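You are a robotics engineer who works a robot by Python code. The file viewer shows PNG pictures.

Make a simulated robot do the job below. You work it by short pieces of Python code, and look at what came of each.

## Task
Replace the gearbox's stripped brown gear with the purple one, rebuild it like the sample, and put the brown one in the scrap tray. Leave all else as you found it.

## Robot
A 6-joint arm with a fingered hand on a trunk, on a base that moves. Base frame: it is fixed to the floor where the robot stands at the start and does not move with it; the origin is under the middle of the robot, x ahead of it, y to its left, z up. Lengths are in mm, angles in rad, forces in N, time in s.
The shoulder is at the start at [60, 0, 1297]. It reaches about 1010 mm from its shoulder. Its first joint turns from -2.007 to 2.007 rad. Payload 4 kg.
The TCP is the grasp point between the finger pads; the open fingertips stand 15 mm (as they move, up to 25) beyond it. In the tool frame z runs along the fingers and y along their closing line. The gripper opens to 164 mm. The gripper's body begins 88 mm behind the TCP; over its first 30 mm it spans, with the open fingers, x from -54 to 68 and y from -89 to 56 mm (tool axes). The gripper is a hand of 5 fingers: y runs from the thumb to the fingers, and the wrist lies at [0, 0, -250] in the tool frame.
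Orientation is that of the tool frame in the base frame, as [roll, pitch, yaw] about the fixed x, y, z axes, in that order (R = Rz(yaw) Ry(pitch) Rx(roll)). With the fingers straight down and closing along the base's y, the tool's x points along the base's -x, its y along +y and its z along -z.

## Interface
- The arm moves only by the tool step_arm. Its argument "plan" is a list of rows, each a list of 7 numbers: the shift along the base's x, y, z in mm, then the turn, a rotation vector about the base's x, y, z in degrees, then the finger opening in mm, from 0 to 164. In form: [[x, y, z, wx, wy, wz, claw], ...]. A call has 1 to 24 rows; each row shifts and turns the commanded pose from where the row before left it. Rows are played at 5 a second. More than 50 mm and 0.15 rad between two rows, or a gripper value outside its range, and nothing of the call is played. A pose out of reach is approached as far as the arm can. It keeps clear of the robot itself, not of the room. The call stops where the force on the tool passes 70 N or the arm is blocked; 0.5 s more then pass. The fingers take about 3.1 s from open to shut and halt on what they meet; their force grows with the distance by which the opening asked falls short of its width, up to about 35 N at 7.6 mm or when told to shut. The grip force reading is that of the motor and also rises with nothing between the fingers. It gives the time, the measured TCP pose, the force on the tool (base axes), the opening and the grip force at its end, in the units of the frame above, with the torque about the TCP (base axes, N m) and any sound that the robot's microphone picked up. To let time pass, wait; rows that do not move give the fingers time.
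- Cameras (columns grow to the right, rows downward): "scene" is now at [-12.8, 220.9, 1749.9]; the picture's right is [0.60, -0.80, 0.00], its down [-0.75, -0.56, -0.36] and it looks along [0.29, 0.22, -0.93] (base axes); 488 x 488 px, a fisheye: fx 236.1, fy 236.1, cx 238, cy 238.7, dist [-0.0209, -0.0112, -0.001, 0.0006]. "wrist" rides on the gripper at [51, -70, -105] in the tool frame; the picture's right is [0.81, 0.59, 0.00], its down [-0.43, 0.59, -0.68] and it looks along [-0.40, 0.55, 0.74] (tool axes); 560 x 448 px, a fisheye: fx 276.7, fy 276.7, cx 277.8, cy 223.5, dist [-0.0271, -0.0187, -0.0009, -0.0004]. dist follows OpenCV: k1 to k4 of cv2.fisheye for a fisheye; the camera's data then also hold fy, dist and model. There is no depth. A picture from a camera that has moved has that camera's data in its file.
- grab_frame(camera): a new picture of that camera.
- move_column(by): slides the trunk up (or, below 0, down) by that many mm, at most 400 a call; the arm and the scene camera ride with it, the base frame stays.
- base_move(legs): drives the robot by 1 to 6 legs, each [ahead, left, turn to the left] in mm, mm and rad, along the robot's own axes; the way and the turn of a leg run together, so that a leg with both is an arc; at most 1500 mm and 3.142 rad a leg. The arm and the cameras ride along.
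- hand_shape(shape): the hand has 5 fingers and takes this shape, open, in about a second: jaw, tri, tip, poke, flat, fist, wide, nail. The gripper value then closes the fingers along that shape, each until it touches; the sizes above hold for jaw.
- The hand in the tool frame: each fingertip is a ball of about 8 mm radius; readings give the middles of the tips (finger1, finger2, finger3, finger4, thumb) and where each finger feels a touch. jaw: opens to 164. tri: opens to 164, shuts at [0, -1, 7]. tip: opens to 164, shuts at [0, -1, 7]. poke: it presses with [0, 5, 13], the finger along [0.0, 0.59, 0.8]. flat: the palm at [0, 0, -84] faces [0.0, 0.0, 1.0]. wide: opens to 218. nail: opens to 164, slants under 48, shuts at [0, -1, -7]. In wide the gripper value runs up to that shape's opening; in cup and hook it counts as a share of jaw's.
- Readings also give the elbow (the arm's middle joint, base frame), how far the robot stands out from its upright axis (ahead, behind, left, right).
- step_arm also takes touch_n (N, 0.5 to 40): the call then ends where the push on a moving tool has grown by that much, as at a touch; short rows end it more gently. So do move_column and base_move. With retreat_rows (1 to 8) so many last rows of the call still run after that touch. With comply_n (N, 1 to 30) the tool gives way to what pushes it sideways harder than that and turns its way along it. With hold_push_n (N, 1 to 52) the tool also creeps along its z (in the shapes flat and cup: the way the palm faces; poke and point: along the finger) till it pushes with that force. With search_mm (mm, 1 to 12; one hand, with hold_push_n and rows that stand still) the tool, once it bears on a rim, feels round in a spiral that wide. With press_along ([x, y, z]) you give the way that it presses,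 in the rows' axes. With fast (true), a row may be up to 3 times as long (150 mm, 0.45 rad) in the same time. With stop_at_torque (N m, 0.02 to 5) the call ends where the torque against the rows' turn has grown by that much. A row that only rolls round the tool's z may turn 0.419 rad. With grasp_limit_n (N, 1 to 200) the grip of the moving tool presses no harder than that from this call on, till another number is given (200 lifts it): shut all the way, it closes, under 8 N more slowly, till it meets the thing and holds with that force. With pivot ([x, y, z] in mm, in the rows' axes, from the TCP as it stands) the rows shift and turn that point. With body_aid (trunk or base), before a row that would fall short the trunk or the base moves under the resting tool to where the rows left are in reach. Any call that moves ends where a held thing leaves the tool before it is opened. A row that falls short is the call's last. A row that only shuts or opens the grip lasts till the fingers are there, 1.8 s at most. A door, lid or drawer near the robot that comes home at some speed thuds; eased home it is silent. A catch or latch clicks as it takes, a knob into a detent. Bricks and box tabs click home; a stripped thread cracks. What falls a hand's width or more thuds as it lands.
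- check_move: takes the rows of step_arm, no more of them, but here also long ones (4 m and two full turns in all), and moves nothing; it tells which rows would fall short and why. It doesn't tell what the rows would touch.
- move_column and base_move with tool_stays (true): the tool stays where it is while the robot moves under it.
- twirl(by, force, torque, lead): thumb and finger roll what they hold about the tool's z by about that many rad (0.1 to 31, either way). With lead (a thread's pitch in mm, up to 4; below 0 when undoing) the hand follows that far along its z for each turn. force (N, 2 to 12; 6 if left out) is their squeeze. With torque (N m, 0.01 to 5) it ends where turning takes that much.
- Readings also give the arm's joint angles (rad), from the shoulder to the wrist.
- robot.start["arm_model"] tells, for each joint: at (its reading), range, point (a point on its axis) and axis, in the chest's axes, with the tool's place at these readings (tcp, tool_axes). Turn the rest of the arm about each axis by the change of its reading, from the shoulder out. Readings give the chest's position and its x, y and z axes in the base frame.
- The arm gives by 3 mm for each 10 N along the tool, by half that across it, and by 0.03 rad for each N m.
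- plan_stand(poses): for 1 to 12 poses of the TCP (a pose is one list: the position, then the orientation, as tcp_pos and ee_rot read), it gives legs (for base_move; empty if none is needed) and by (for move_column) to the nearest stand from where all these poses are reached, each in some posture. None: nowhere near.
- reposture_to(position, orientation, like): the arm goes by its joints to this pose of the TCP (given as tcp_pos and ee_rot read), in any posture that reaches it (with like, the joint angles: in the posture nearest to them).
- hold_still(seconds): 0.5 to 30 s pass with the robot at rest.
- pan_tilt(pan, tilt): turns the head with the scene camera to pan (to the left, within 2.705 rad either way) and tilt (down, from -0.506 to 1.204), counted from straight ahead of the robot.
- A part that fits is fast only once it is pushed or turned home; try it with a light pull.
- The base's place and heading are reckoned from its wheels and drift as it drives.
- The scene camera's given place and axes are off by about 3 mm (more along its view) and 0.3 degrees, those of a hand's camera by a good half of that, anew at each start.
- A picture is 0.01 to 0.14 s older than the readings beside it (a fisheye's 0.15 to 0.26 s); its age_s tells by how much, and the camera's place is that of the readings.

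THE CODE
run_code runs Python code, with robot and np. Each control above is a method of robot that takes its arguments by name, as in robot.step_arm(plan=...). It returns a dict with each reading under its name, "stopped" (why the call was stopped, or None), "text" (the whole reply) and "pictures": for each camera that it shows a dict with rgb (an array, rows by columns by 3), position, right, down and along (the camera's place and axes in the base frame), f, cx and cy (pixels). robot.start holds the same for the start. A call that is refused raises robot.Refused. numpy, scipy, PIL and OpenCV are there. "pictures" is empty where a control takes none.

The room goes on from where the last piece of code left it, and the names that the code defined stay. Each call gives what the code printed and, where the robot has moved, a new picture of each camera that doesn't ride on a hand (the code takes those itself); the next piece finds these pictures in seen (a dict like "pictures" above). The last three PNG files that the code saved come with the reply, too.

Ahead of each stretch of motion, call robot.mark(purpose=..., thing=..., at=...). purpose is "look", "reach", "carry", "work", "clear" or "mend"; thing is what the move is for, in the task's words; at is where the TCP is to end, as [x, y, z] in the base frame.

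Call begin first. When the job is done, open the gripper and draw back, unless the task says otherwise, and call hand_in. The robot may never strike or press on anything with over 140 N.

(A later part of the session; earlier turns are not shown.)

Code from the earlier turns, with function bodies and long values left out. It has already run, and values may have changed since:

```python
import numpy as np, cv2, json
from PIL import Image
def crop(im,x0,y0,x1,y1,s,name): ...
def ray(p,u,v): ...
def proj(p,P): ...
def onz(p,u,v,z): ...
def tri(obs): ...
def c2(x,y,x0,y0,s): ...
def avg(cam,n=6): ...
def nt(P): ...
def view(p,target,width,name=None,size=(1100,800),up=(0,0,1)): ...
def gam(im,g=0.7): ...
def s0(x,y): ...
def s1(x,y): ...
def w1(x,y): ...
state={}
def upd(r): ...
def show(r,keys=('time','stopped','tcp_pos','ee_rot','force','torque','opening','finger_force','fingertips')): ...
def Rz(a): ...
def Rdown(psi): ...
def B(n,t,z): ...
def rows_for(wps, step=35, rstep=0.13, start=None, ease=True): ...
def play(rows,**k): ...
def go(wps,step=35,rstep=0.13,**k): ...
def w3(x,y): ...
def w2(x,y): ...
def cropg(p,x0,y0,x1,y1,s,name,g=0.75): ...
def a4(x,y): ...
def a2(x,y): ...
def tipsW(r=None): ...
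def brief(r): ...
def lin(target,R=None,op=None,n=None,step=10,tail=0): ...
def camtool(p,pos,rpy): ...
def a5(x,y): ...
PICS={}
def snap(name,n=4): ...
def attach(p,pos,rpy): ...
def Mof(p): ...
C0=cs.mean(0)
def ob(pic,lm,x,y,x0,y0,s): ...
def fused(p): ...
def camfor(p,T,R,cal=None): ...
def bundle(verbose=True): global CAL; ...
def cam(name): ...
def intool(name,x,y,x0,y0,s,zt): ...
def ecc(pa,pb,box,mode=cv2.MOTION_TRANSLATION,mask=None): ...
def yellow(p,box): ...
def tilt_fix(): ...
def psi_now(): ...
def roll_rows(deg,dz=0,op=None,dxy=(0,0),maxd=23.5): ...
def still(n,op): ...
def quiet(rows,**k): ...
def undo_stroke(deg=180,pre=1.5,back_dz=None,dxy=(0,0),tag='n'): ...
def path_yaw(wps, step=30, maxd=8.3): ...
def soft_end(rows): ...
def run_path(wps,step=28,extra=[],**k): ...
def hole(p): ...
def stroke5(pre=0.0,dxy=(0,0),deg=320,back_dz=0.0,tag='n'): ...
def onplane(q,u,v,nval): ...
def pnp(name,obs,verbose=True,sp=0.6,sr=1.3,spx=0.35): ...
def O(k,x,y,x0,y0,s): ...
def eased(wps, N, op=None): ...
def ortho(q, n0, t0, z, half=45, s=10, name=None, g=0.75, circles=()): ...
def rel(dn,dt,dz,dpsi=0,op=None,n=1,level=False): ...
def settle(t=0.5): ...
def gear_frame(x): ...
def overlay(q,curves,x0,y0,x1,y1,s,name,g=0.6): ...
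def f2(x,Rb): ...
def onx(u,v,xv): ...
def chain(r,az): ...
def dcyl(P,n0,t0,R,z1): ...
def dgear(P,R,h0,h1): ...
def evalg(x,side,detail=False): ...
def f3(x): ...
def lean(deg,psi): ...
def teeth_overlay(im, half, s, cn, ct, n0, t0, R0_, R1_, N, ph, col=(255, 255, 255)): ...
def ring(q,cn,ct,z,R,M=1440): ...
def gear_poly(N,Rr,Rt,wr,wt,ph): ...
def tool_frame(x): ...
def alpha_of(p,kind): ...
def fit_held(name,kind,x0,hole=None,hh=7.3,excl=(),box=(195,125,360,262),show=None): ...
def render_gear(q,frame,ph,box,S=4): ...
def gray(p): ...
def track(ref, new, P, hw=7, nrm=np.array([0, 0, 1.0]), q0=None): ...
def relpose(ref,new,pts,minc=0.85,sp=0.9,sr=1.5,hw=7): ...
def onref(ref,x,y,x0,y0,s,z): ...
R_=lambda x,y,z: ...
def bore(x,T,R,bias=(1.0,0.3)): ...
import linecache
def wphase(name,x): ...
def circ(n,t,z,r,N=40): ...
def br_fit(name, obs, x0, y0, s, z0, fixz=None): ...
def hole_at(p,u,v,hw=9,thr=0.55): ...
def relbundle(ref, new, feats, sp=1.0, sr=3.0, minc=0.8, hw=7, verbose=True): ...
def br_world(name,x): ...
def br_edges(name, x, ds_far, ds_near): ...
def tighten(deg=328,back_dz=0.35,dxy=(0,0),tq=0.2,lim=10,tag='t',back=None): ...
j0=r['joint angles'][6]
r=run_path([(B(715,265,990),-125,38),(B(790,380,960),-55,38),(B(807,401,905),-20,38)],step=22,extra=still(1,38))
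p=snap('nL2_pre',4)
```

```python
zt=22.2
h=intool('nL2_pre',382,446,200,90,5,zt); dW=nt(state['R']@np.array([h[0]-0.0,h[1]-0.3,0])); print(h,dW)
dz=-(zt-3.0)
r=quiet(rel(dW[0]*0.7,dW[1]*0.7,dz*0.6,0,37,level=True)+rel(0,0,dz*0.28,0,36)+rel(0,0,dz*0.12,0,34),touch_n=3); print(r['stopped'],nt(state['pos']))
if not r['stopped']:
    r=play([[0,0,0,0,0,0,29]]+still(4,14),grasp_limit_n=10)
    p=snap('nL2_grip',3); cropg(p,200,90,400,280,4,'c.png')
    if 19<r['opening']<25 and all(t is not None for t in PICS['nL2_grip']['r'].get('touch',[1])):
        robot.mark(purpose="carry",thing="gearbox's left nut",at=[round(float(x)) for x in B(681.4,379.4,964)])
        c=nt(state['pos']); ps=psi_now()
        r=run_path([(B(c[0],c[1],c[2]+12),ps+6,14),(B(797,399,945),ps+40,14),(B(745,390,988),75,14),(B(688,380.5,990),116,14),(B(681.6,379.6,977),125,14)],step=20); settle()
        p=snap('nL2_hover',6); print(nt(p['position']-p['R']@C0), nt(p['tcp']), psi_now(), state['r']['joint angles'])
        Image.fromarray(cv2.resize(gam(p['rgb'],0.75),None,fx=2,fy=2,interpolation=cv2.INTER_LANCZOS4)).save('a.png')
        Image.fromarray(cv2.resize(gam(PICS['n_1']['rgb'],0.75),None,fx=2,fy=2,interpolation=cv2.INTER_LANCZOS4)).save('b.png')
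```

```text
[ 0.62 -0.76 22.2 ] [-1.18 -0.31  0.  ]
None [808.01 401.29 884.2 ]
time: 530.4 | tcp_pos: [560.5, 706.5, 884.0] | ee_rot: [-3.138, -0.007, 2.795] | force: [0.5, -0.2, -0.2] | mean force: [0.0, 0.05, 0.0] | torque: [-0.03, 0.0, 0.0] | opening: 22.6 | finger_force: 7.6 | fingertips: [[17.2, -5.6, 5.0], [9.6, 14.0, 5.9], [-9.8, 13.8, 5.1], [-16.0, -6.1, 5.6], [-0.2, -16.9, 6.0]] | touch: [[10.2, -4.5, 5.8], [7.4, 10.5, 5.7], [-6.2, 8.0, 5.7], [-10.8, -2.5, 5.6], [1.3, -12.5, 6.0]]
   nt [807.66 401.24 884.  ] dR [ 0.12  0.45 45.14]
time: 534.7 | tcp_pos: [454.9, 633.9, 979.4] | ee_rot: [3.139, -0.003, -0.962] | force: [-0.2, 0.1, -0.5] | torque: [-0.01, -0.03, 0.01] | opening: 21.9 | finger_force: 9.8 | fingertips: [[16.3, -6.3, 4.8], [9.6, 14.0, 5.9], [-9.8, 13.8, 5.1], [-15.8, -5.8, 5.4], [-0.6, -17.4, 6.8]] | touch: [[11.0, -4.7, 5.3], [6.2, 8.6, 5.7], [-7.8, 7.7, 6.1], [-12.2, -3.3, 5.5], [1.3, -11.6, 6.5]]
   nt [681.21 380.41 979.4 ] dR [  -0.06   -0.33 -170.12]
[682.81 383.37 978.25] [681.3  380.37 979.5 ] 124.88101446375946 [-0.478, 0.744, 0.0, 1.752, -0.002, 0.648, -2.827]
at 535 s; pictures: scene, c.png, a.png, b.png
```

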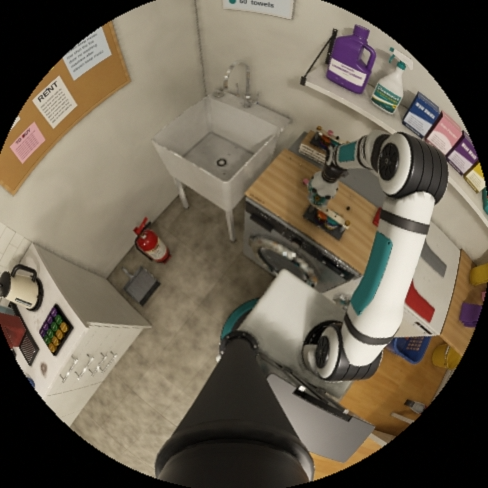

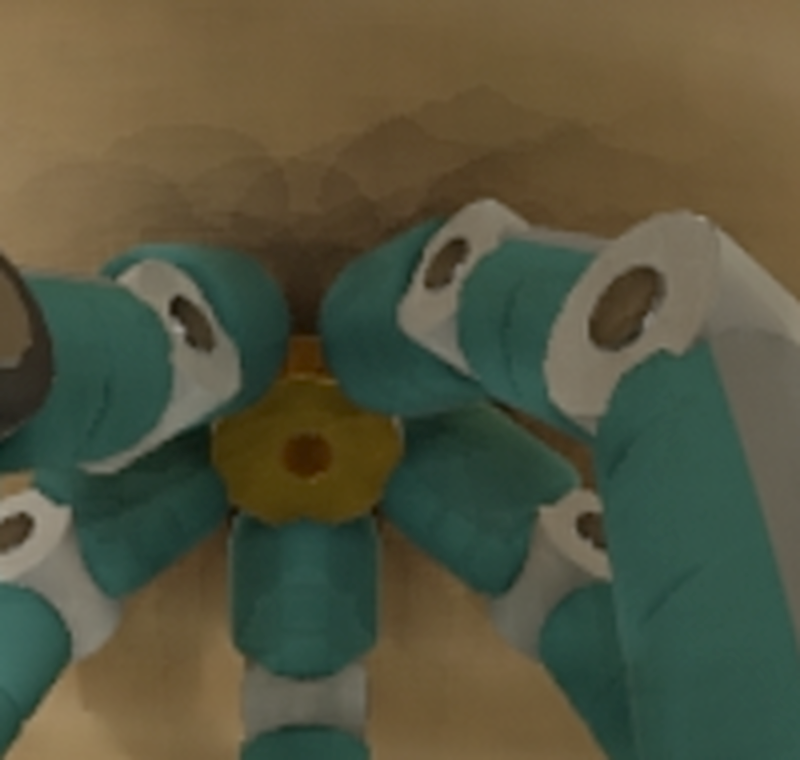

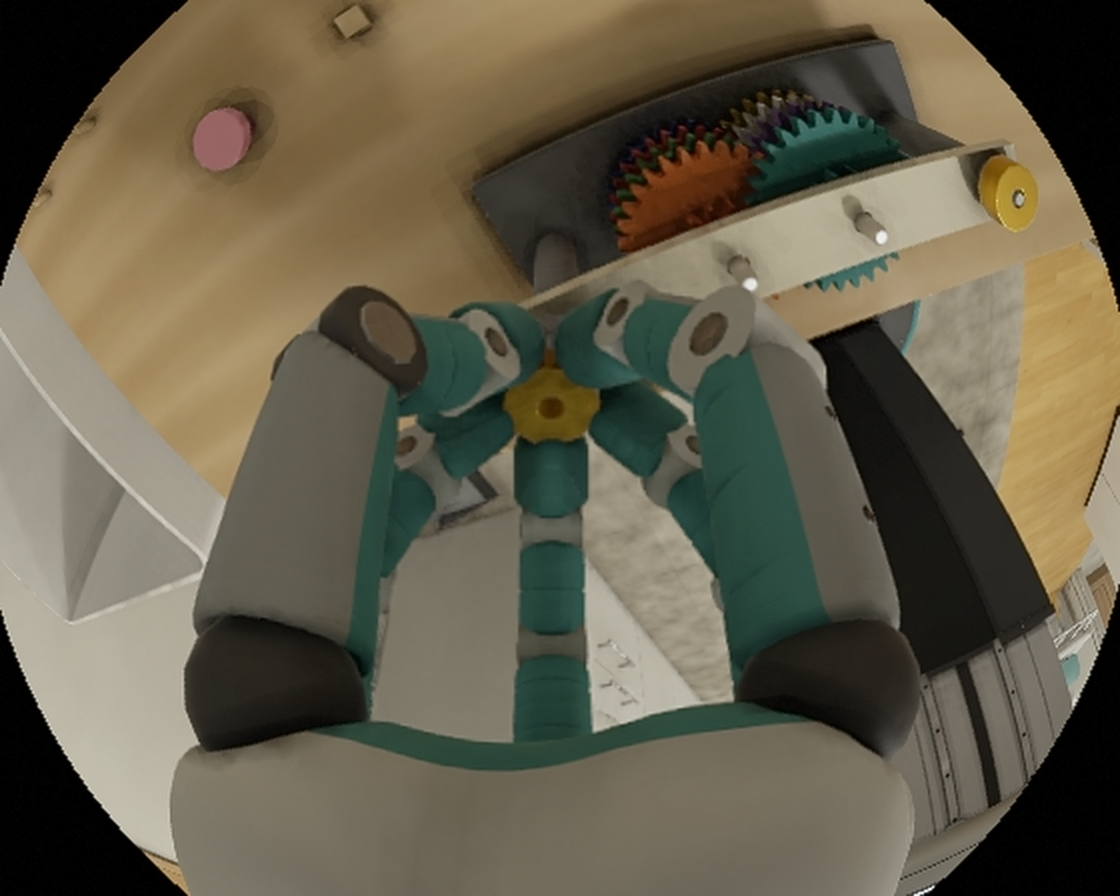

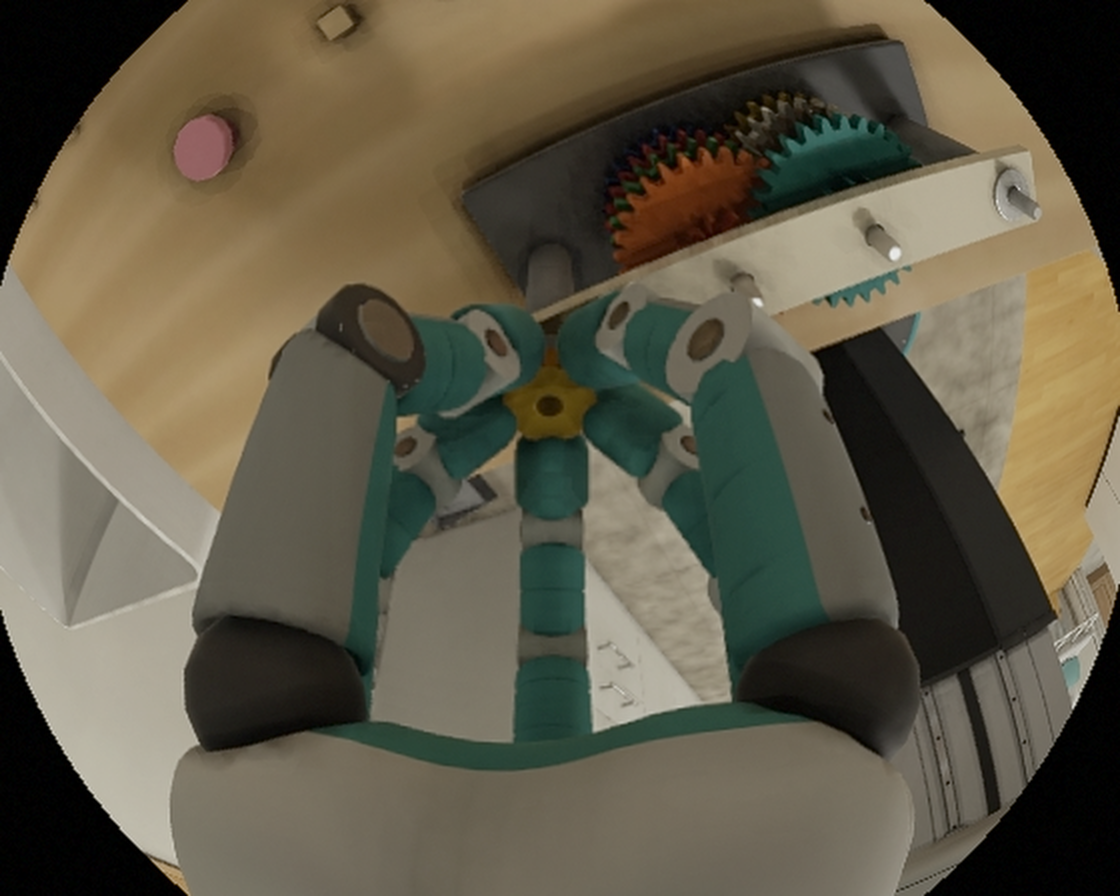

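```python
FL=[(u/2,v/2,z,sz) for u,v,z,sz in [(466,192,872,0.7),(900,44,872,0.7),(548,247,872,1),(337,22,868,1.5),(203,147,880,1.5),(893,251,956,0.7),(868,226,944.5,1),(1026,152,941,2),(600,122,872,1),(895,118,872,1.5),(68,625,600,150),(197,583,860,30),(615,655,500,200),(615,693,600,200),(480,495,10,30),(1052,617,700,100),(975,740,850,100),(912,330,300,60)]]
p=PICS['nL2_hover']
T,R=relbundle('n_1','nL2_hover',FL,minc=0.75,sp=1.5)
Ta,Ra=fused(PICS['n_1'])
cropg(PICS['n_1'],240,170,310,230,10,'a.png'); cropg(p,240,170,310,230,10,'b.png')
for nm in ('n_1','nL2_hover'):
    print(nm,hole_at(PICS[nm],275,203,9))
a=onz(camfor(PICS['n_1'],np.zeros(3),np.eye(3)),*hole_at(PICS['n_1'],275,203,9),3.0); b=onz(camfor(p,np.zeros(3),np.eye(3)),*hole_at(p,275,203,9),2.0)
print(a,b,'stud',nt(Ta+Ra@a),'nut',nt(T+R@b))
T2,R2=pnp('nL2_hover',[O('shL',750,284,0,0,2),O('shR',881,237,0,0,2),O('studR',1019,199,0,0,2),O('knobP',219,140,0,0,2),O('baseBL',474,186,0,0,2)],sp=1.5); print('by landmarks',nt(T2+R2@b))
```

```text
weak 101.5 73.5 0.66
  weak 513.0 76.0 0.4
nL2_hover tcp [680.68 381.36 979.02] corr [-1.01 -1.15  0.12 -0.61 -0.6  -2.11] sd [0.11 0.18 0.21 0.97 0.76 0.41] res [-0.3  0.2  0.1 -0.2  2.  -0.3 -0.3  0.1 -0.2  0.  -0.2 -0.2  0.4 -0.2  0.3  0.4 -0.   0.   0.5  0.1 -0.  -0.1  0.2 -0.  -0.  -0.2  0.1 -0.  -0.5  0.  -1.6
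  5.7]
n_1 (np.float64(274.4052680432765), np.float64(202.4351081150996))
nL2_hover (np.float64(275.41368234623127), np.float64(203.53075375979353))
[-0.91  0.05  3.  ] [-0.44  0.27  2.  ] stud [679.8  380.25 964.79] nut [680.33 381.74 977.02]
nL2_hover tcp [681.15 380.54 978.1 ] corr [-0.24 -1.69 -0.79 -0.55  0.4  -1.15] res [-0.1 -0.3  0.2 -0.3 -0.   0.7  0.3 -0.4 -0.4  1. ]
by landmarks [680.8  380.92 976.1 ]
at 535 s; pictures: a.png, b.png
```

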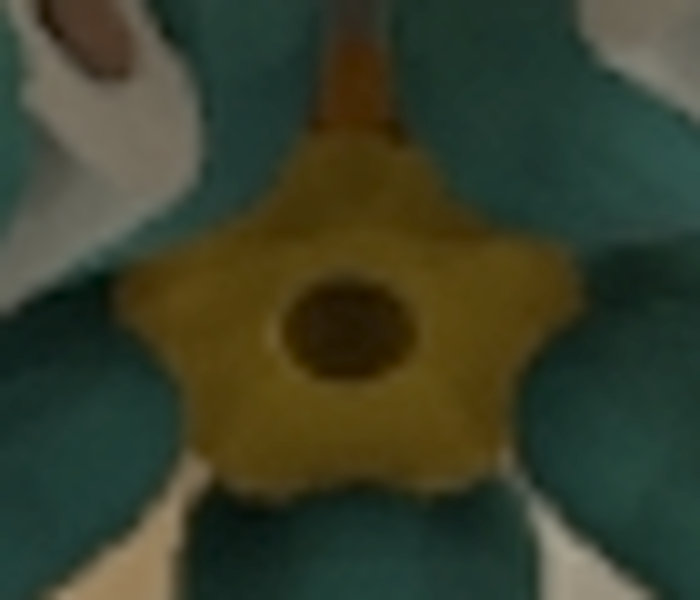

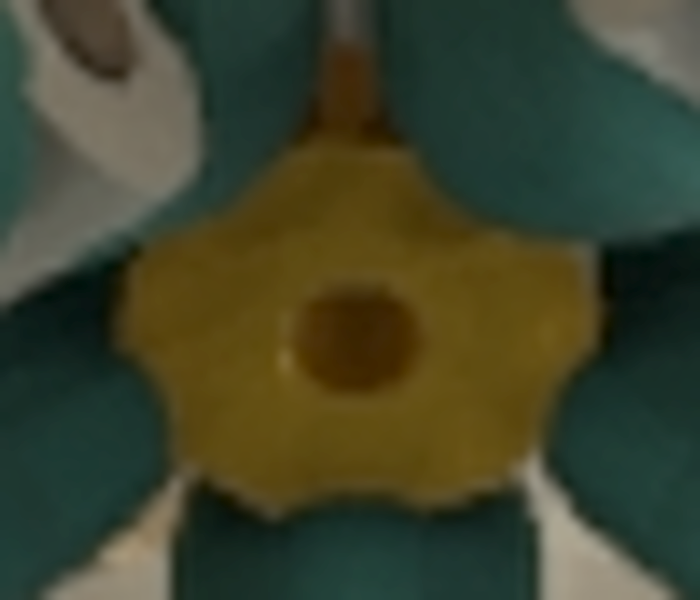

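```python
r=play(rel(0,-1.2,-4,op=14,n=2)+rel(0,0,-15,op=14,n=12),touch_n=3)
p=snap('nL2_in',3); print(nt(state['pos']),nt(fused(p)[0]),nt(np.array(r['force'])))
cropg(p,220,140,340,250,6,'a.png')
if r['stopped'] and 961.5<nt(fused(p)[0])[2]<966.5:
    robot.mark(purpose="work",thing="gearbox's left nut",at=[round(float(x)) for x in B(681.4,379.4,961)])
    r=play(roll_rows(-328,-1.4,14)+still(2,14),stop_at_torque=0.25)
    p=snap('nL2_s1',3); print(psi_now(),r['joint angles'],nt(np.array(r.get('mean force',r['force']))))
    cropg(p,220,140,340,250,6,'b.png')
```

```text
time: 537.1 | tcp_pos: [455.6, 633.1, 971.6] | ee_rot: [3.137, -0.003, -0.963] | force: [-0.4, 0.0, 1.2] | torque: [-0.02, -0.01, 0.0] | opening: 22.7 | finger_force: 10.0 | fingertips: [[16.3, -6.3, 4.8], [9.6, 14.0, 5.9], [-9.9, 12.7, 5.7], [-15.8, -5.8, 5.4], [-0.7, -17.0, 6.2]] | touch: [[11.2, -5.6, 3.7], [6.7, 9.3, 5.9], [-7.3, 8.8, 5.2], [-11.3, -3.6, 4.5], [1.1, -11.5, 6.1]] | stopped in row 7: the force on the tool changed by as much as was asked; the commanded pose now lies on the row's line, as far along as the tool got
   nt [681.5  379.39 971.6 ] dR [  -0.21   -0.42 -170.18]
[681.5  379.39 971.6 ] [682.23 379.33 971.64] [-0.36  0.17  1.2 ]
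at 537 s; pictures: scene, a.png
```

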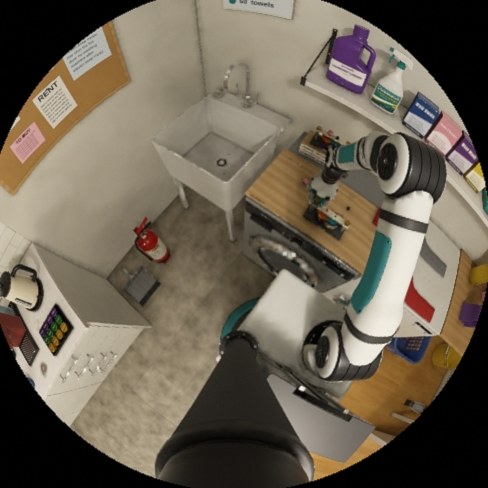

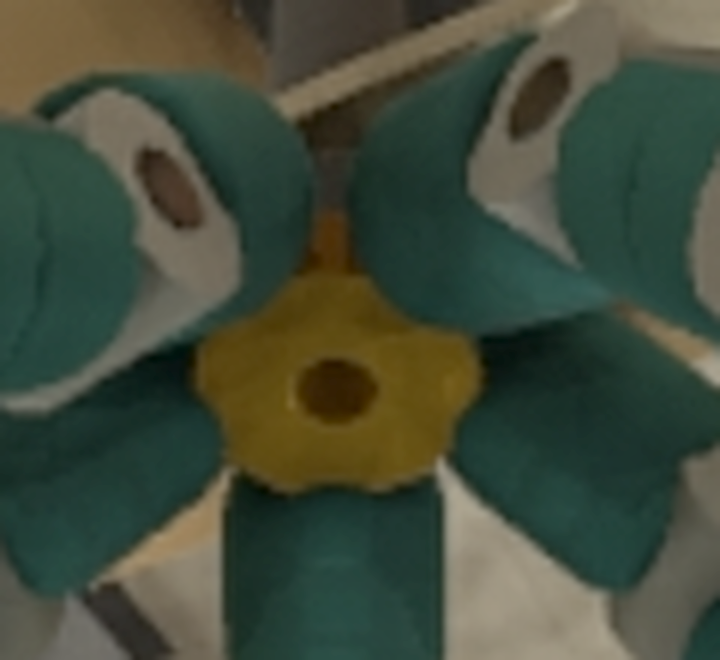

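```python
p=snap('nL2_in_b',6)
T,R=relbundle('n_1','nL2_in_b',FL,minc=0.75,sp=1.5)
b=onz(camfor(p,np.zeros(3),np.eye(3)),*hole_at(p,275,203,9),1.7)
print(b,'stud',nt(Ta+Ra@a),'nut',nt(T+R@b), 'axis',nt(R[:,2])*1000, 'ref axis',nt(Ra[:,2])*1000)
# second reference: first undo stroke, nut still deep on the thread
T1,R1=relbundle('n_1','nutL_1',FL,minc=0.75,sp=1.5,verbose=False)
cropg(PICS['nutL_1'],240,170,310,230,10,'a.png'); cropg(p,140,0,560,260,3,'b.png')
```

```text
weak 101.5 73.5 0.58
  weak 513.0 76.0 0.33
  weak 307.5 346.5 0.73
nL2_in_b tcp [681.36 379.59 971.47] corr [-0.9  -0.13 -0.17  2.58 -1.01 -2.08] sd [0.09 0.12 0.15 0.71 0.6  0.4 ] res [-0.1  0.1  0.3  0.1  1.8 -0.2 -0.1 -0.1 -0.   0.   0.1 -0.1 -0.4  0.3 -0.4 -0.5 -0.2 -0.   0.5 -0.   0.1  0.   0.2  0.  -0.1  0.1 -0.3 -0.5 -0.2  1.8]
[-0.62  0.73  1.7 ] stud [679.8  380.25 964.79] nut [680.53 380.08 969.77] axis [   -0.67    -1.99 -1000.  ] ref axis [  -4.63   -2.46 -999.99]
at 537 s; pictures: a.png, b.png
```

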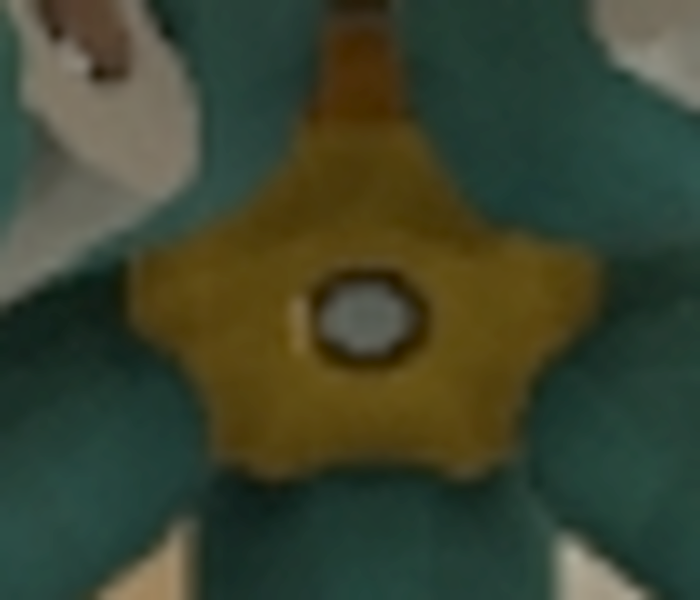

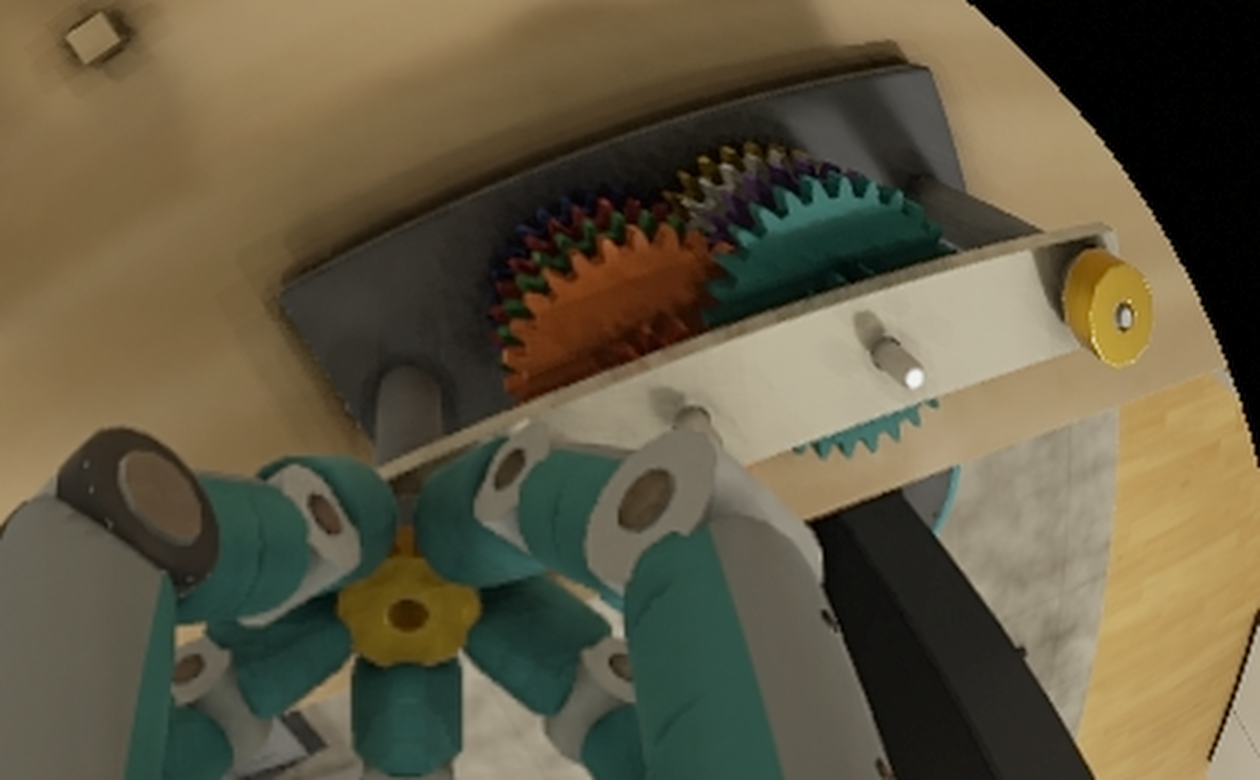

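```python
q1=cam('nutL_1'); print(nt(T1))
for z in (958,958.5,959): print('stud tip',nt(onz(q1,*c2(368,318,240,170,10),z)))
q=cam('nL2_in_b')
for z in (969,969.8,970.5): print('nut top',nt(onz(q,*hole_at(p,275,203,9),z)))
# stud line from the two shafts and the right stud, in this very picture
pts=[nt(onz(q,*c2(x_,y_,140,0,3),z)) for x_,y_,z in ((915,377,955.8),(1126,317,958.3))]; print(pts)
# post centre from its two sides at the height of the bridge's underside
g=p['rgb'].astype(float).sum(2); print(np.round(g[136:146,260:292].mean(0)))
print(proj(q,B(681.4,379.4,890)),proj(q,B(681.4,379.4,958.5)),proj(q1,B(681.4,379.4,958.5)),c2(368,318,240,170,10))
print(state['r']['force'])
```

```text
[679.35 380.58 961.33]
stud tip [679.11 380.38 958.  ]
stud tip [679.46 380.21 958.5 ]
stud tip [679.81 380.04 959.  ]
nut top [679.98 380.36 969.  ]
nut top [680.56 380.07 969.8 ]
nut top [681.06 379.82 970.5 ]
[array([680.81, 280.22, 955.8 ]), array([681.44, 222.4 , 958.3 ])]
[ 85.  74.  70.  66.  70. 105. 145. 136. 132. 128. 125. 125. 123. 120. 117. 114. 112. 109. 106. 103. 102. 100.  98.  97.  98. 103. 106.  80.  68.  66.  70.
  82.]
[276.09 135.97] [276.1  189.74] [276.1  198.02] (276.35, 201.35)
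[-0.4, 0.0, 1.2]
at 537 s; pictures: none, as the robot has not moved
```

```python
r=quiet(rel(-1.0,0.15,0.6,op=14)+still(1,14))
r=play(rel(0,0,-12,op=14,n=10),touch_n=3)
p=snap('nL2_in2',3); print(nt(state['pos']),nt(fused(p)[0]),nt(np.array(r['force'])))
cropg(p,220,140,340,250,6,'a.png')
if r['stopped'] and 961.5<nt(fused(p)[0])[2]<966.5:
    robot.mark(purpose="work",thing="gearbox's left nut",at=[round(float(x)) for x in B(681.4,379.4,961)])
    r=play(roll_rows(-328,-1.4,14)+still(2,14),stop_at_torque=0.25)
    p=snap('nL2_s1',3); print(psi_now(),r['joint angles'],nt(np.array(r.get('mean force',r['force']))))
    cropg(p,220,140,340,250,6,'b.png')
```

```text
time: 539.9 | tcp_pos: [454.2, 630.3, 963.4] | ee_rot: [3.139, -0.001, -0.962] | force: [-1.8, 2.9, -2.1] | torque: [0.05, 0.02, -0.01] | opening: 22.2 | finger_force: 10.2 | fingertips: [[15.3, -6.7, 3.9], [9.0, 14.5, 5.1], [-10.7, 13.2, 5.8], [-17.7, -5.1, 5.4], [0.7, -18.8, 6.4]] | touch: [[10.2, -5.3, 3.1], [5.7, 9.6, 4.4], [-7.1, 8.3, 6.0], [-11.8, -3.0, 5.5], [1.2, -11.1, 7.0]] | stopped in row 9: the force on the tool changed by as much as was asked; the commanded pose now lies on the row's line, as far along as the tool got
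   nt [679.05 377.45 963.4 ] dR [  -0.15   -0.18 -170.12]
[679.05 377.45 963.4 ] [679.8  379.27 962.86] [-0.4   3.39 -2.1 ]
time: 543.2 | tcp_pos: [454.7, 632.3, 962.7] | ee_rot: [3.136, -0.003, -0.409] | force: [-1.8, 1.4, -0.2] | mean force: [-2.3, 1.05, 0.12] | torque: [0.0, 0.02, 0.02] | opening: 22.2 | finger_force: 10.0 | fingertips: [[16.0, -6.3, 5.4], [11.0, 14.2, 6.2], [-10.8, 13.0, 6.7], [-16.1, -6.2, 5.1], [0.0, -17.0, 5.4]] | touch: [[9.9, -5.6, 5.2], [5.8, 9.3, 6.1], [-7.1, 8.9, 5.7], [-12.3, -2.9, 5.0], [1.1, -12.6, 6.1]]
   nt [680.35 379.05 962.7 ] dR [  -0.13   -0.45 -138.43]
156.56506486422785 [-0.476, 0.777, 0.0, 1.749, -0.005, 0.618, 2.901] [-1.64  1.93  0.12]
at 543 s; pictures: scene, a.png, b.png
```

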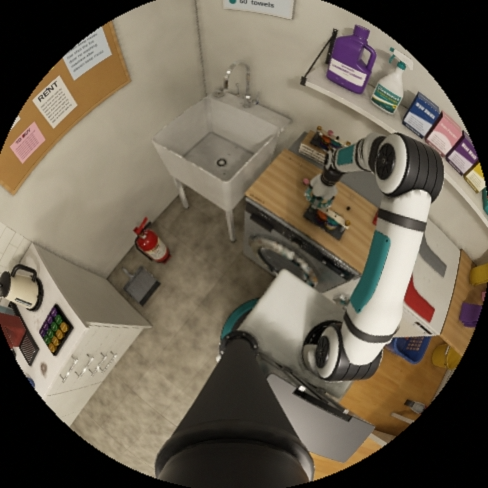

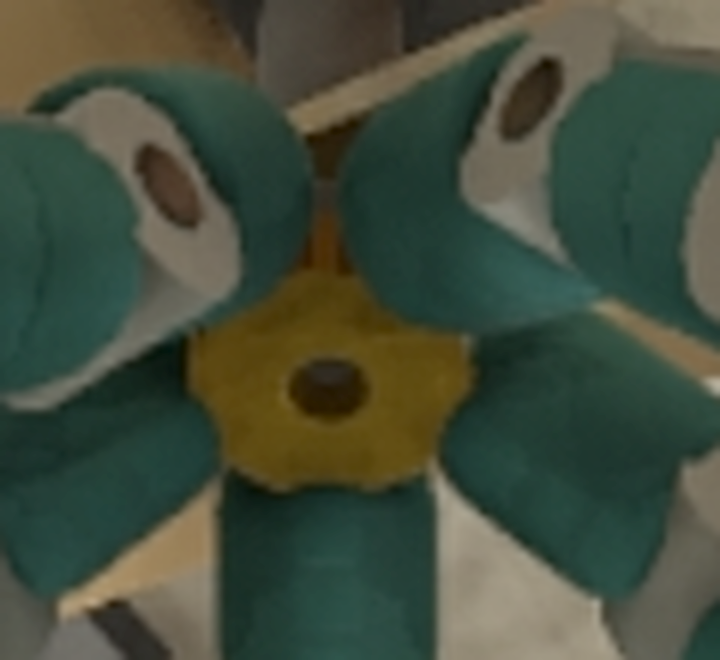

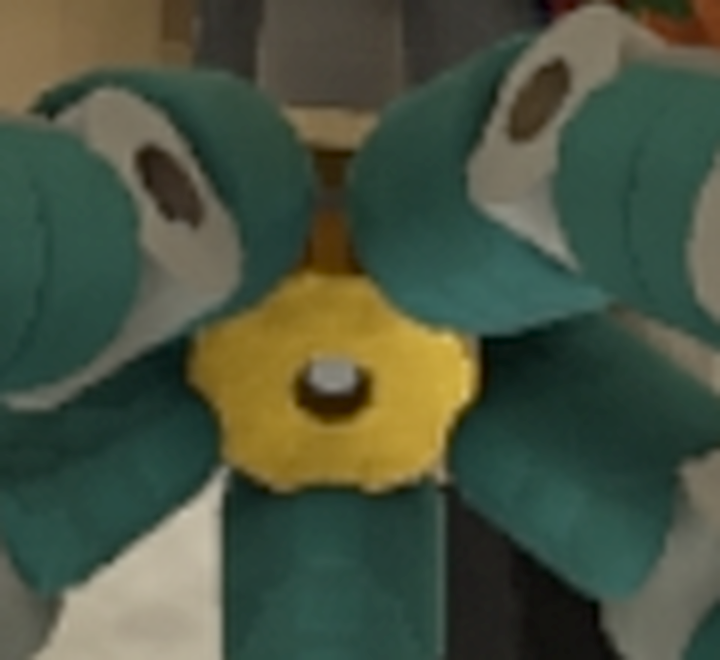

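```python
r,tn=tighten(dxy=(-0.3,0.4),back_dz=0.6,tag='nL2_s2')
for tag in ('nL2_s3','nL2_s4'):
    if r['stopped']: break
    z=nt(fused(PICS[list(PICS)[-1]])[0])[2]; f=nt(np.array(r.get('mean force',r['force'])))
    r,tn=tighten(dxy=tuple(np.clip(f[:2]*0.12,-0.3,0.3)),back_dz=float(np.clip(962.3-z,0,1.8)),tag=tag)
cropg(PICS[list(PICS)[-1]],220,140,340,250,6,'a.png')
```

```text
t 553 [679.73 378.9  961.4 ] turned 328 j7 2.889 F [-1.46  0.05  0.29] M [0.0, 0.02, 0.0] grip 6.9 None None
t 562 [680.49 378.65 961.2 ] turned 328 j7 2.889 F [1.79 0.34 0.29] M [0.0, 0.0, 0.01] grip 9.4 None None
t 572 [679.02 376.91 958.5 ] turned 328 j7 2.887 F [-0.81 -1.06  0.06] M [-0.01, -0.01, -0.01] grip 10.3 None None
at 572 s; pictures: scene, a.png
```

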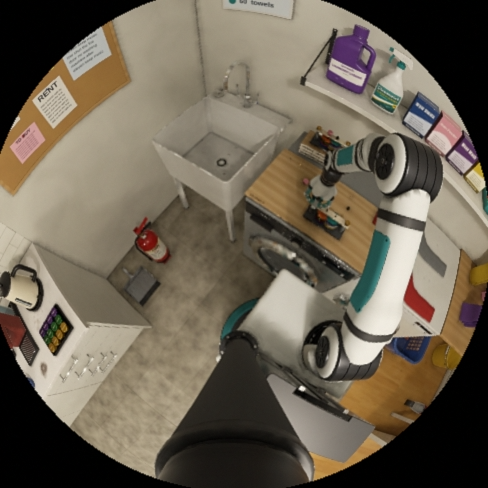

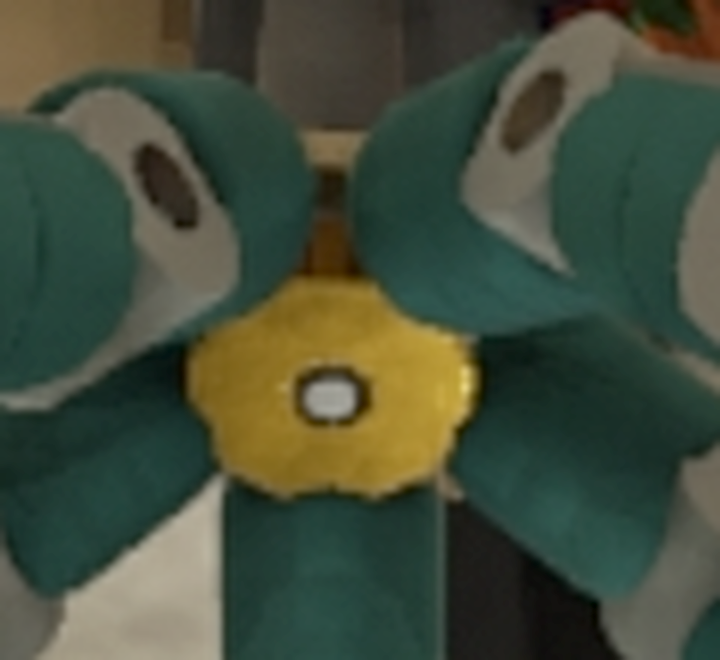

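```python
r=quiet([[0,0,0,0,0,0,27],[0,0,0.8,0,0,0,32]]+roll_rows(328,1.9,32,(0.2,0.3)))
j0=r['joint angles'][6]; print(nt(state['pos']))
r=play(still(2,14)+roll_rows(-328,-0.8,14,maxd=16.5)+still(2,14),grasp_limit_n=10,stop_at_torque=0.15)
print('turned',np.degrees(r['joint angles'][6]-j0)); r=settle(); print(r['torque'],r['mean force'],psi_now())
p=snap('nL2_s5',3); cropg(p,220,140,340,250,6,'a.png')
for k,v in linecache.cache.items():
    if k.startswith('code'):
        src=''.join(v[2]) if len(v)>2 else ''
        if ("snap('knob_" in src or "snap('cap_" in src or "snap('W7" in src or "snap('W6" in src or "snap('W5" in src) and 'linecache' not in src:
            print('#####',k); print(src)
```

```text
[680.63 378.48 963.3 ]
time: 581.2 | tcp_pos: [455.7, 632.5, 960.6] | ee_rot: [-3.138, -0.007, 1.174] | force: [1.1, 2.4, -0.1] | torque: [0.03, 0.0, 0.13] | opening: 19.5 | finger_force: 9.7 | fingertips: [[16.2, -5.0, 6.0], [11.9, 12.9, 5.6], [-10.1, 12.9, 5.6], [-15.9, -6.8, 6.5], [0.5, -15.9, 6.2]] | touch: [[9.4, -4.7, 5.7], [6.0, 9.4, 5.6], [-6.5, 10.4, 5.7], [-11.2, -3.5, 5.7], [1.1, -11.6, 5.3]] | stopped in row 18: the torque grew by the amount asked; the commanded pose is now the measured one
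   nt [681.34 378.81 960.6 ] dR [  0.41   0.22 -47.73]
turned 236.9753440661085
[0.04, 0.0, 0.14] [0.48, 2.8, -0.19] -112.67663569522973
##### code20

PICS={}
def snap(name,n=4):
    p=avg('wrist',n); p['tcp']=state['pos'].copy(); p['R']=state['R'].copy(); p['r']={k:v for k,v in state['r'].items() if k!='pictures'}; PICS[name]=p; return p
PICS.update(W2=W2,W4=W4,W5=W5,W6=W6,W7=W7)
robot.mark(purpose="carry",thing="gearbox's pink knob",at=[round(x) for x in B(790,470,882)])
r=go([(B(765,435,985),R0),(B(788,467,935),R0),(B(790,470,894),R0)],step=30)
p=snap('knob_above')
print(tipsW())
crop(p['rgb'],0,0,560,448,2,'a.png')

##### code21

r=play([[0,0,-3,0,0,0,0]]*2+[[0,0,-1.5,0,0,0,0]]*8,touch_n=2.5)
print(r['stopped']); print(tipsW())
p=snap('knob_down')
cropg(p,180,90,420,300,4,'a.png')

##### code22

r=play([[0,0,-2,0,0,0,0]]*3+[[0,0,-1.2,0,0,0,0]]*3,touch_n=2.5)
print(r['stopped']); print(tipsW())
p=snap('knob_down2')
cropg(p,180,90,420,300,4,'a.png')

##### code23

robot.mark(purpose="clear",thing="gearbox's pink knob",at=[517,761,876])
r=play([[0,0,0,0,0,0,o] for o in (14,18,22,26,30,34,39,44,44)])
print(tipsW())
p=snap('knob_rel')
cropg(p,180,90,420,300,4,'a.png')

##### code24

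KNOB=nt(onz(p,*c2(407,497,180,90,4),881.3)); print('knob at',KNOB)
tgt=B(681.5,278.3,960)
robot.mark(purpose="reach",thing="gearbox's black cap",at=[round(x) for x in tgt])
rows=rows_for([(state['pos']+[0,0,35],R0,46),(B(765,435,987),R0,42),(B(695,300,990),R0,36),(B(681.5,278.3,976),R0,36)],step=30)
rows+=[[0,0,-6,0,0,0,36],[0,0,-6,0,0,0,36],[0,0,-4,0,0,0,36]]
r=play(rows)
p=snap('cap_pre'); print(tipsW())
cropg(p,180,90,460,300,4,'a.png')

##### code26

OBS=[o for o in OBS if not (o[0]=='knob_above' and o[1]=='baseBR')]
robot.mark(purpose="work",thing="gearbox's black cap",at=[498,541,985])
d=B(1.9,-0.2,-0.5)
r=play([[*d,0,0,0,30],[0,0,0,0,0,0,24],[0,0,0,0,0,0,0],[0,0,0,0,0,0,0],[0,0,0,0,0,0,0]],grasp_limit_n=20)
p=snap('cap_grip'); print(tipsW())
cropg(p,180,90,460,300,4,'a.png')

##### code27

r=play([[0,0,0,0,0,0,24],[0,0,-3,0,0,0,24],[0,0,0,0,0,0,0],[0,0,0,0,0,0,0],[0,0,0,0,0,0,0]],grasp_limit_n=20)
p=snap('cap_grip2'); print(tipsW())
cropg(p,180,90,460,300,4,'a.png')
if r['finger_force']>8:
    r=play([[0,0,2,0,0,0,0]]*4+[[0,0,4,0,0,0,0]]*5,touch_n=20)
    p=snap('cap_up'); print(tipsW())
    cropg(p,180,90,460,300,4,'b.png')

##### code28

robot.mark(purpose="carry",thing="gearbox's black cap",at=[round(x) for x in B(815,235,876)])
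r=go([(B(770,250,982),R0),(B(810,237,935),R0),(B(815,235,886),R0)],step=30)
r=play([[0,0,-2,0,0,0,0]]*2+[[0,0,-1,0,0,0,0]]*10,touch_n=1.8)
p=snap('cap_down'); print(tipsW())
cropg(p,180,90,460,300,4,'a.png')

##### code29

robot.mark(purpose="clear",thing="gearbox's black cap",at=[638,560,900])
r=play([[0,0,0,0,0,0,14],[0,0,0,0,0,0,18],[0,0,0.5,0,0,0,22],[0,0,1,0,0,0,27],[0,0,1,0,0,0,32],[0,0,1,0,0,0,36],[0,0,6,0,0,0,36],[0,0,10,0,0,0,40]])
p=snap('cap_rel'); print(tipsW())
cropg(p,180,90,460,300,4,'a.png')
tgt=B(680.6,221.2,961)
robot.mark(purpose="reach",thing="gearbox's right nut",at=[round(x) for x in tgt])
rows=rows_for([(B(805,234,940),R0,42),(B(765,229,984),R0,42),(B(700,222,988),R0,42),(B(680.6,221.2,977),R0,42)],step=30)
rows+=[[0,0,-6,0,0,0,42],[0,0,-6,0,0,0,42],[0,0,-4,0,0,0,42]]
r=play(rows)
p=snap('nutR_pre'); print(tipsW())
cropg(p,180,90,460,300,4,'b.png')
at 582 s; pictures: scene, a.png
```

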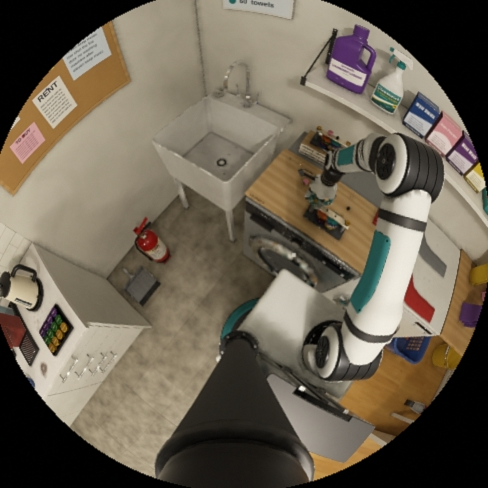

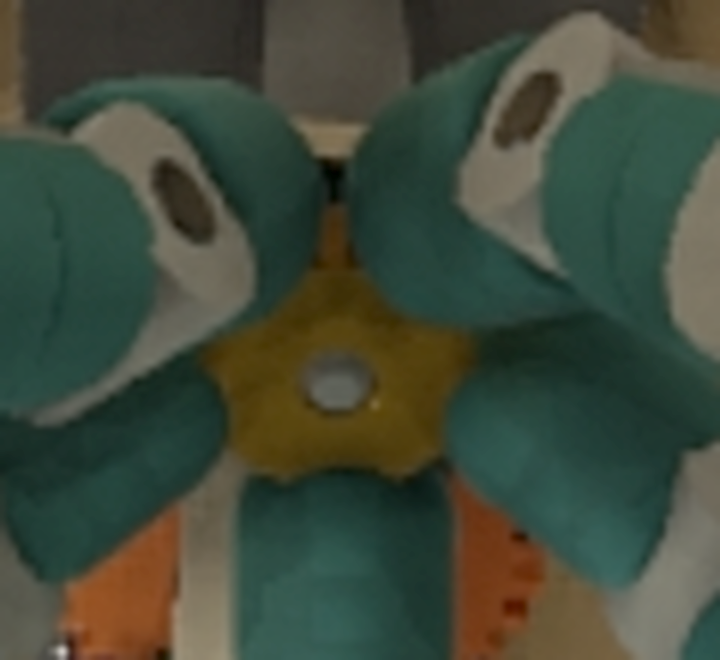

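```python
j0=state['r']['joint angles'][6]
r=play(roll_rows(-50,-0.1,14,(0.1,0.3),maxd=5),grasp_limit_n=12,stop_at_torque=0.12)
print('turned',np.degrees(r['joint angles'][6]-j0)); r=settle(); print(r['torque'],r['mean force'],psi_now())
p=snap('nL2_s6',3); cropg(p,220,140,340,250,6,'a.png')
cropg(PICS['W6'],180,90,420,300,4,'b.png'); cropg(PICS['knob_rel'],180,90,420,300,4,'c.png')
for nm in ('W5','W6','W7','knob_above','knob_down2','knob_rel','cap_pre','cap_grip','cap_grip2','cap_up','cap_down','cap_rel'):
    P_=PICS[nm]; r_=P_.get('r',{}); print(nm,nt(fused(P_)[0]),r_.get('opening'),r_.get('fingertips'))
```

```text
time: 583.7 | tcp_pos: [457.1, 633.2, 961.5] | ee_rot: [3.14, -0.006, 0.798] | force: [1.5, 1.3, -0.3] | torque: [0.02, 0.02, 0.25] | opening: 19.7 | finger_force: 11.9 | fingertips: [[15.5, -6.6, 6.2], [7.4, 13.4, 6.6], [-9.3, 14.8, 5.5], [-15.8, -5.0, 6.9], [0.1, -16.7, 6.0]] | touch: [[9.2, -3.1, 5.6], [5.1, 9.2, 5.7], [-6.7, 9.7, 6.1], [-11.2, -3.3, 5.8], [-1.0, -11.8, 6.5]] | stopped in row 6: the torque grew by the amount asked; the commanded pose is now the measured one
   nt [682.91 378.84 961.5 ] dR [  0.34  -0.16 -69.28]
turned 22.11617089204977
[0.02, 0.03, 0.24] [1.79, 1.45, -0.46] -134.1632745200268
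W5 [681.88 320.78 965.72] None None
W6 [681.72 321.05 964.46] None None
W7 [680.68 320.42 993.98] None None
knob_above [791.53 468.   891.49] 24.3 [[100.0, -32.8, 0.1], [12.3, 16.5, 6.2], [-9.9, 14.9, 6.1], [-89.1, -29.5, 6.0], [0.2, -18.5, 5.9]]
knob_down2 [791.45 469.7  875.47] 22.0 [[100.0, -32.8, 0.1], [7.6, 11.2, 3.7], [-9.1, 11.0, 3.6], [-89.1, -29.5, 6.0], [-0.6, -12.6, 4.5]]
knob_rel [791.85 470.05 875.78] 44.3 [[108.7, -35.3, -7.0], [16.4, 22.4, 3.9], [-15.3, 20.7, 4.8], [-111.1, -35.8, -9.1], [0.4, -23.1, 3.4]]
cap_pre [679.11 278.83 959.47] 35.5 [[112.6, -36.1, -11.1], [16.6, 21.3, 7.3], [-15.6, 20.8, 6.8], [-113.2, -37.4, -11.6], [-0.2, -26.3, 7.7]]
cap_grip [682.59 278.96 959.22] 22.2 [[99.8, -32.2, -0.9], [8.0, 11.6, 3.9], [-6.7, 11.2, 3.4], [-95.3, -31.3, 1.3], [0.5, -13.4, 3.4]]
cap_grip2 [683.28 278.8  957.18] 20.8 [[95.3, -31.0, 2.7], [7.7, 10.9, 4.1], [-7.9, 10.5, 3.6], [-93.0, -29.8, 3.0], [0.3, -14.7, 3.9]]
cap_up [681.53 278.2  983.08] 17.4 [[92.4, -30.3, 3.8], [7.9, 10.8, 4.1], [-7.2, 9.6, 2.7], [-88.6, -28.4, 5.2], [0.1, -10.8, 3.4]]
cap_down [815.43 236.83 875.36] 16.9 [[92.4, -30.3, 3.8], [7.8, 8.7, 4.1], [-6.7, 7.8, 3.2], [-88.6, -28.4, 5.2], [0.1, -10.8, 3.4]]
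cap_rel [816.53 235.86 894.96] 39.1 [[110.1, -36.2, -7.4], [15.8, 22.6, 6.8], [-16.2, 22.0, 7.6], [-113.5, -37.1, -10.8], [-0.6, -28.0, 7.3]]
at 584 s; pictures: scene, a.png, b.png, c.png
```

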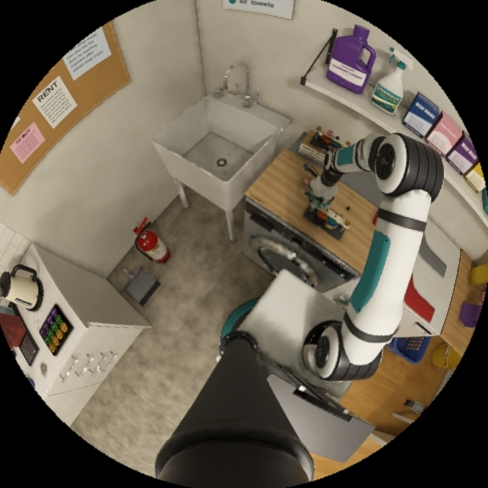

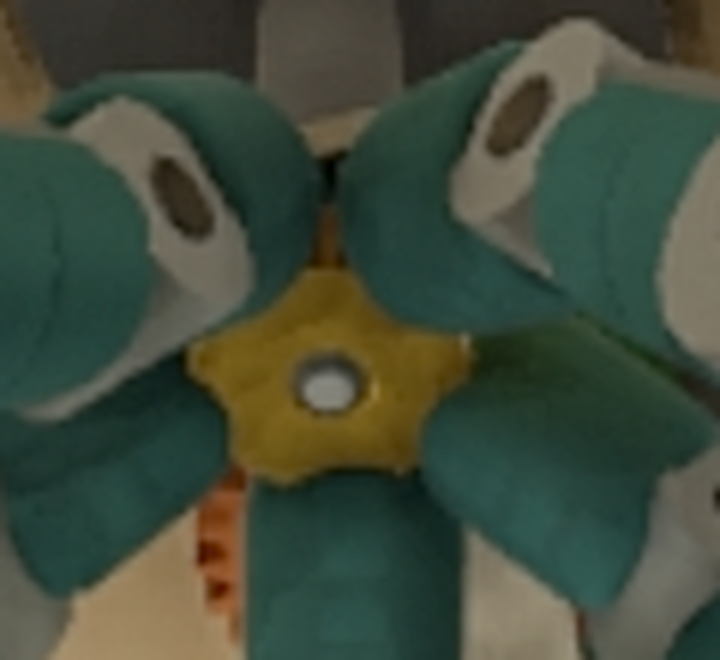

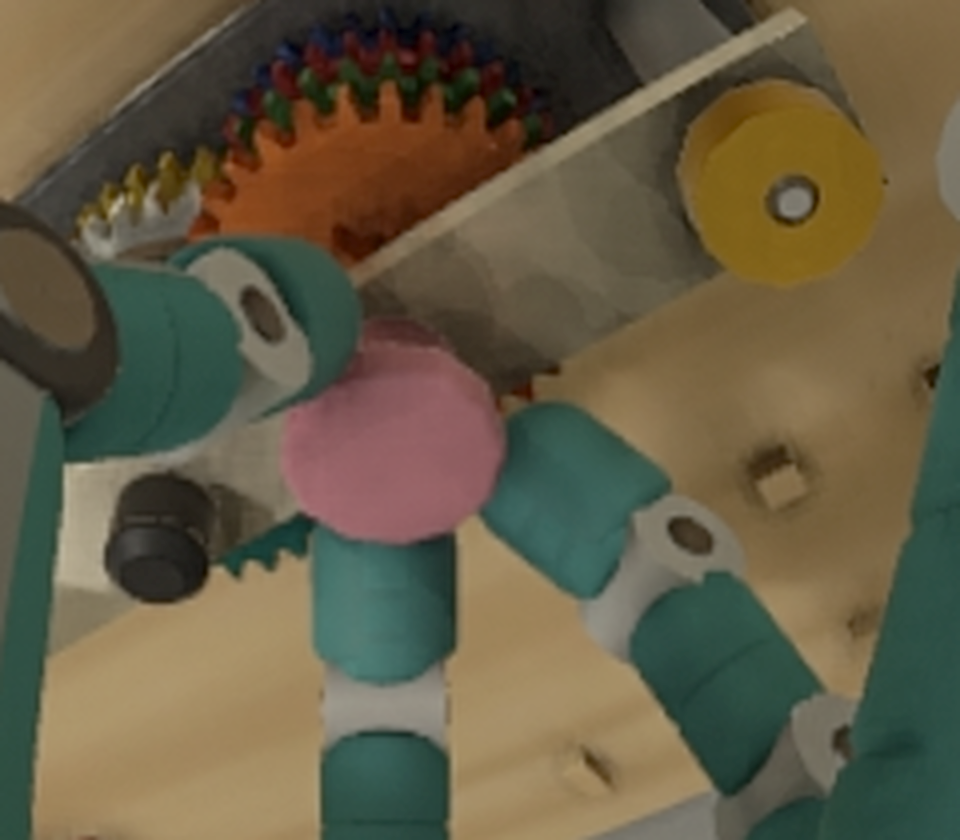

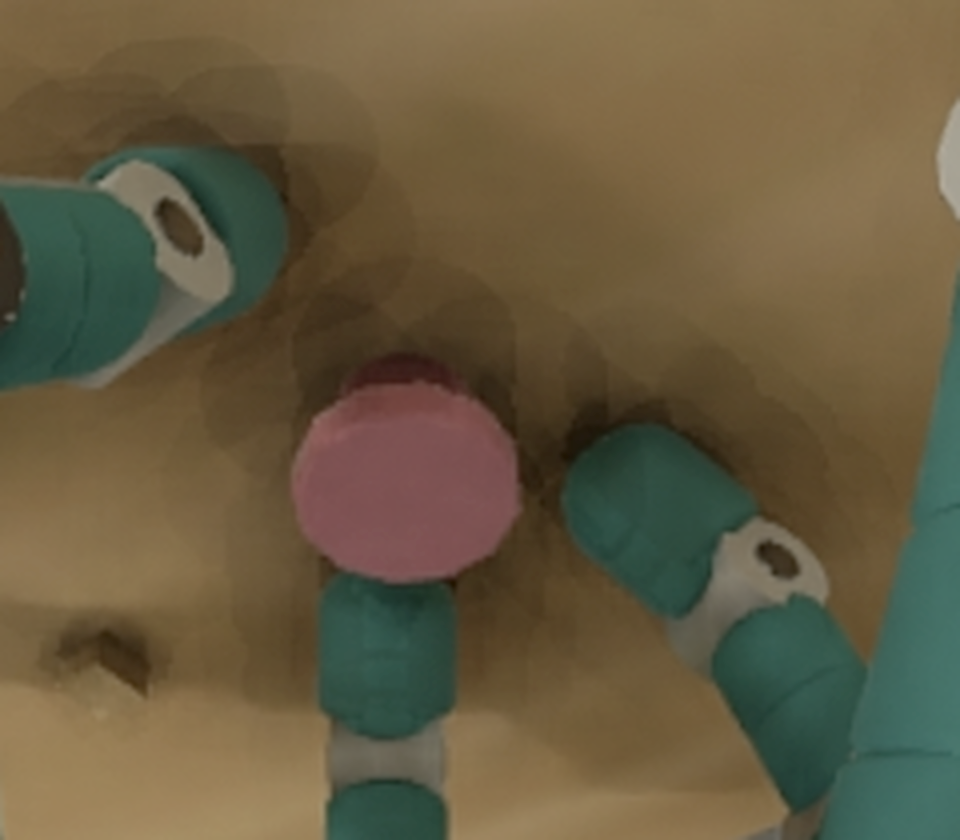

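```python
robot.mark(purpose="clear",thing="gearbox's left nut",at=[round(float(x)) for x in B(683,379,980)])
r=quiet([[0,0,0,0,0,0,22],[0,0,0,0,0,0,28],[0,0,1,0,0,0,33],[0,0,6,0,0,0,35],[0,0,11,0,0,3,35]])
robot.mark(purpose="reach",thing="gearbox's black cap",at=[round(float(x)) for x in B(813,239.7,877.3)])
r=run_path([(B(712,356,988),-115,34),(B(795,260,955),-77,32),(B(813,239.7,897),-65,30)],step=22,extra=still(1,30)); settle()
p=snap('cap2_pre',5); print(nt(p['position']-p['R']@C0), nt(p['tcp']), psi_now(), state['r']['opening'])
cropg(p,220,130,340,250,8,'a.png',0.55); cropg(PICS['cap_pre'],220,130,340,250,8,'b.png',0.55); cropg(PICS['cap_rel'],220,130,340,250,8,'c.png',0.55)
```

```text
time: 589.4 | tcp_pos: [634.6, 563.8, 898.8] | ee_rot: [-3.139, -0.009, 2.012] | force: [-0.2, -0.5, 0.7] | torque: [-0.01, 0.01, 0.0] | opening: 30.8 | finger_force: 0.1 | fingertips: [[22.1, -7.5, 6.4], [13.4, 19.0, 7.4], [-13.6, 19.2, 6.2], [-22.3, -7.8, 5.6], [0.2, -22.7, 6.9]]
   nt [814.07 240.58 898.8 ] dR [0.4  0.35 0.28]
[812.03 240.95 897.39] [813.94 240.53 898.9 ] -64.7195547017557 30.8
at 590 s; pictures: scene, a.png, b.png, c.png
```

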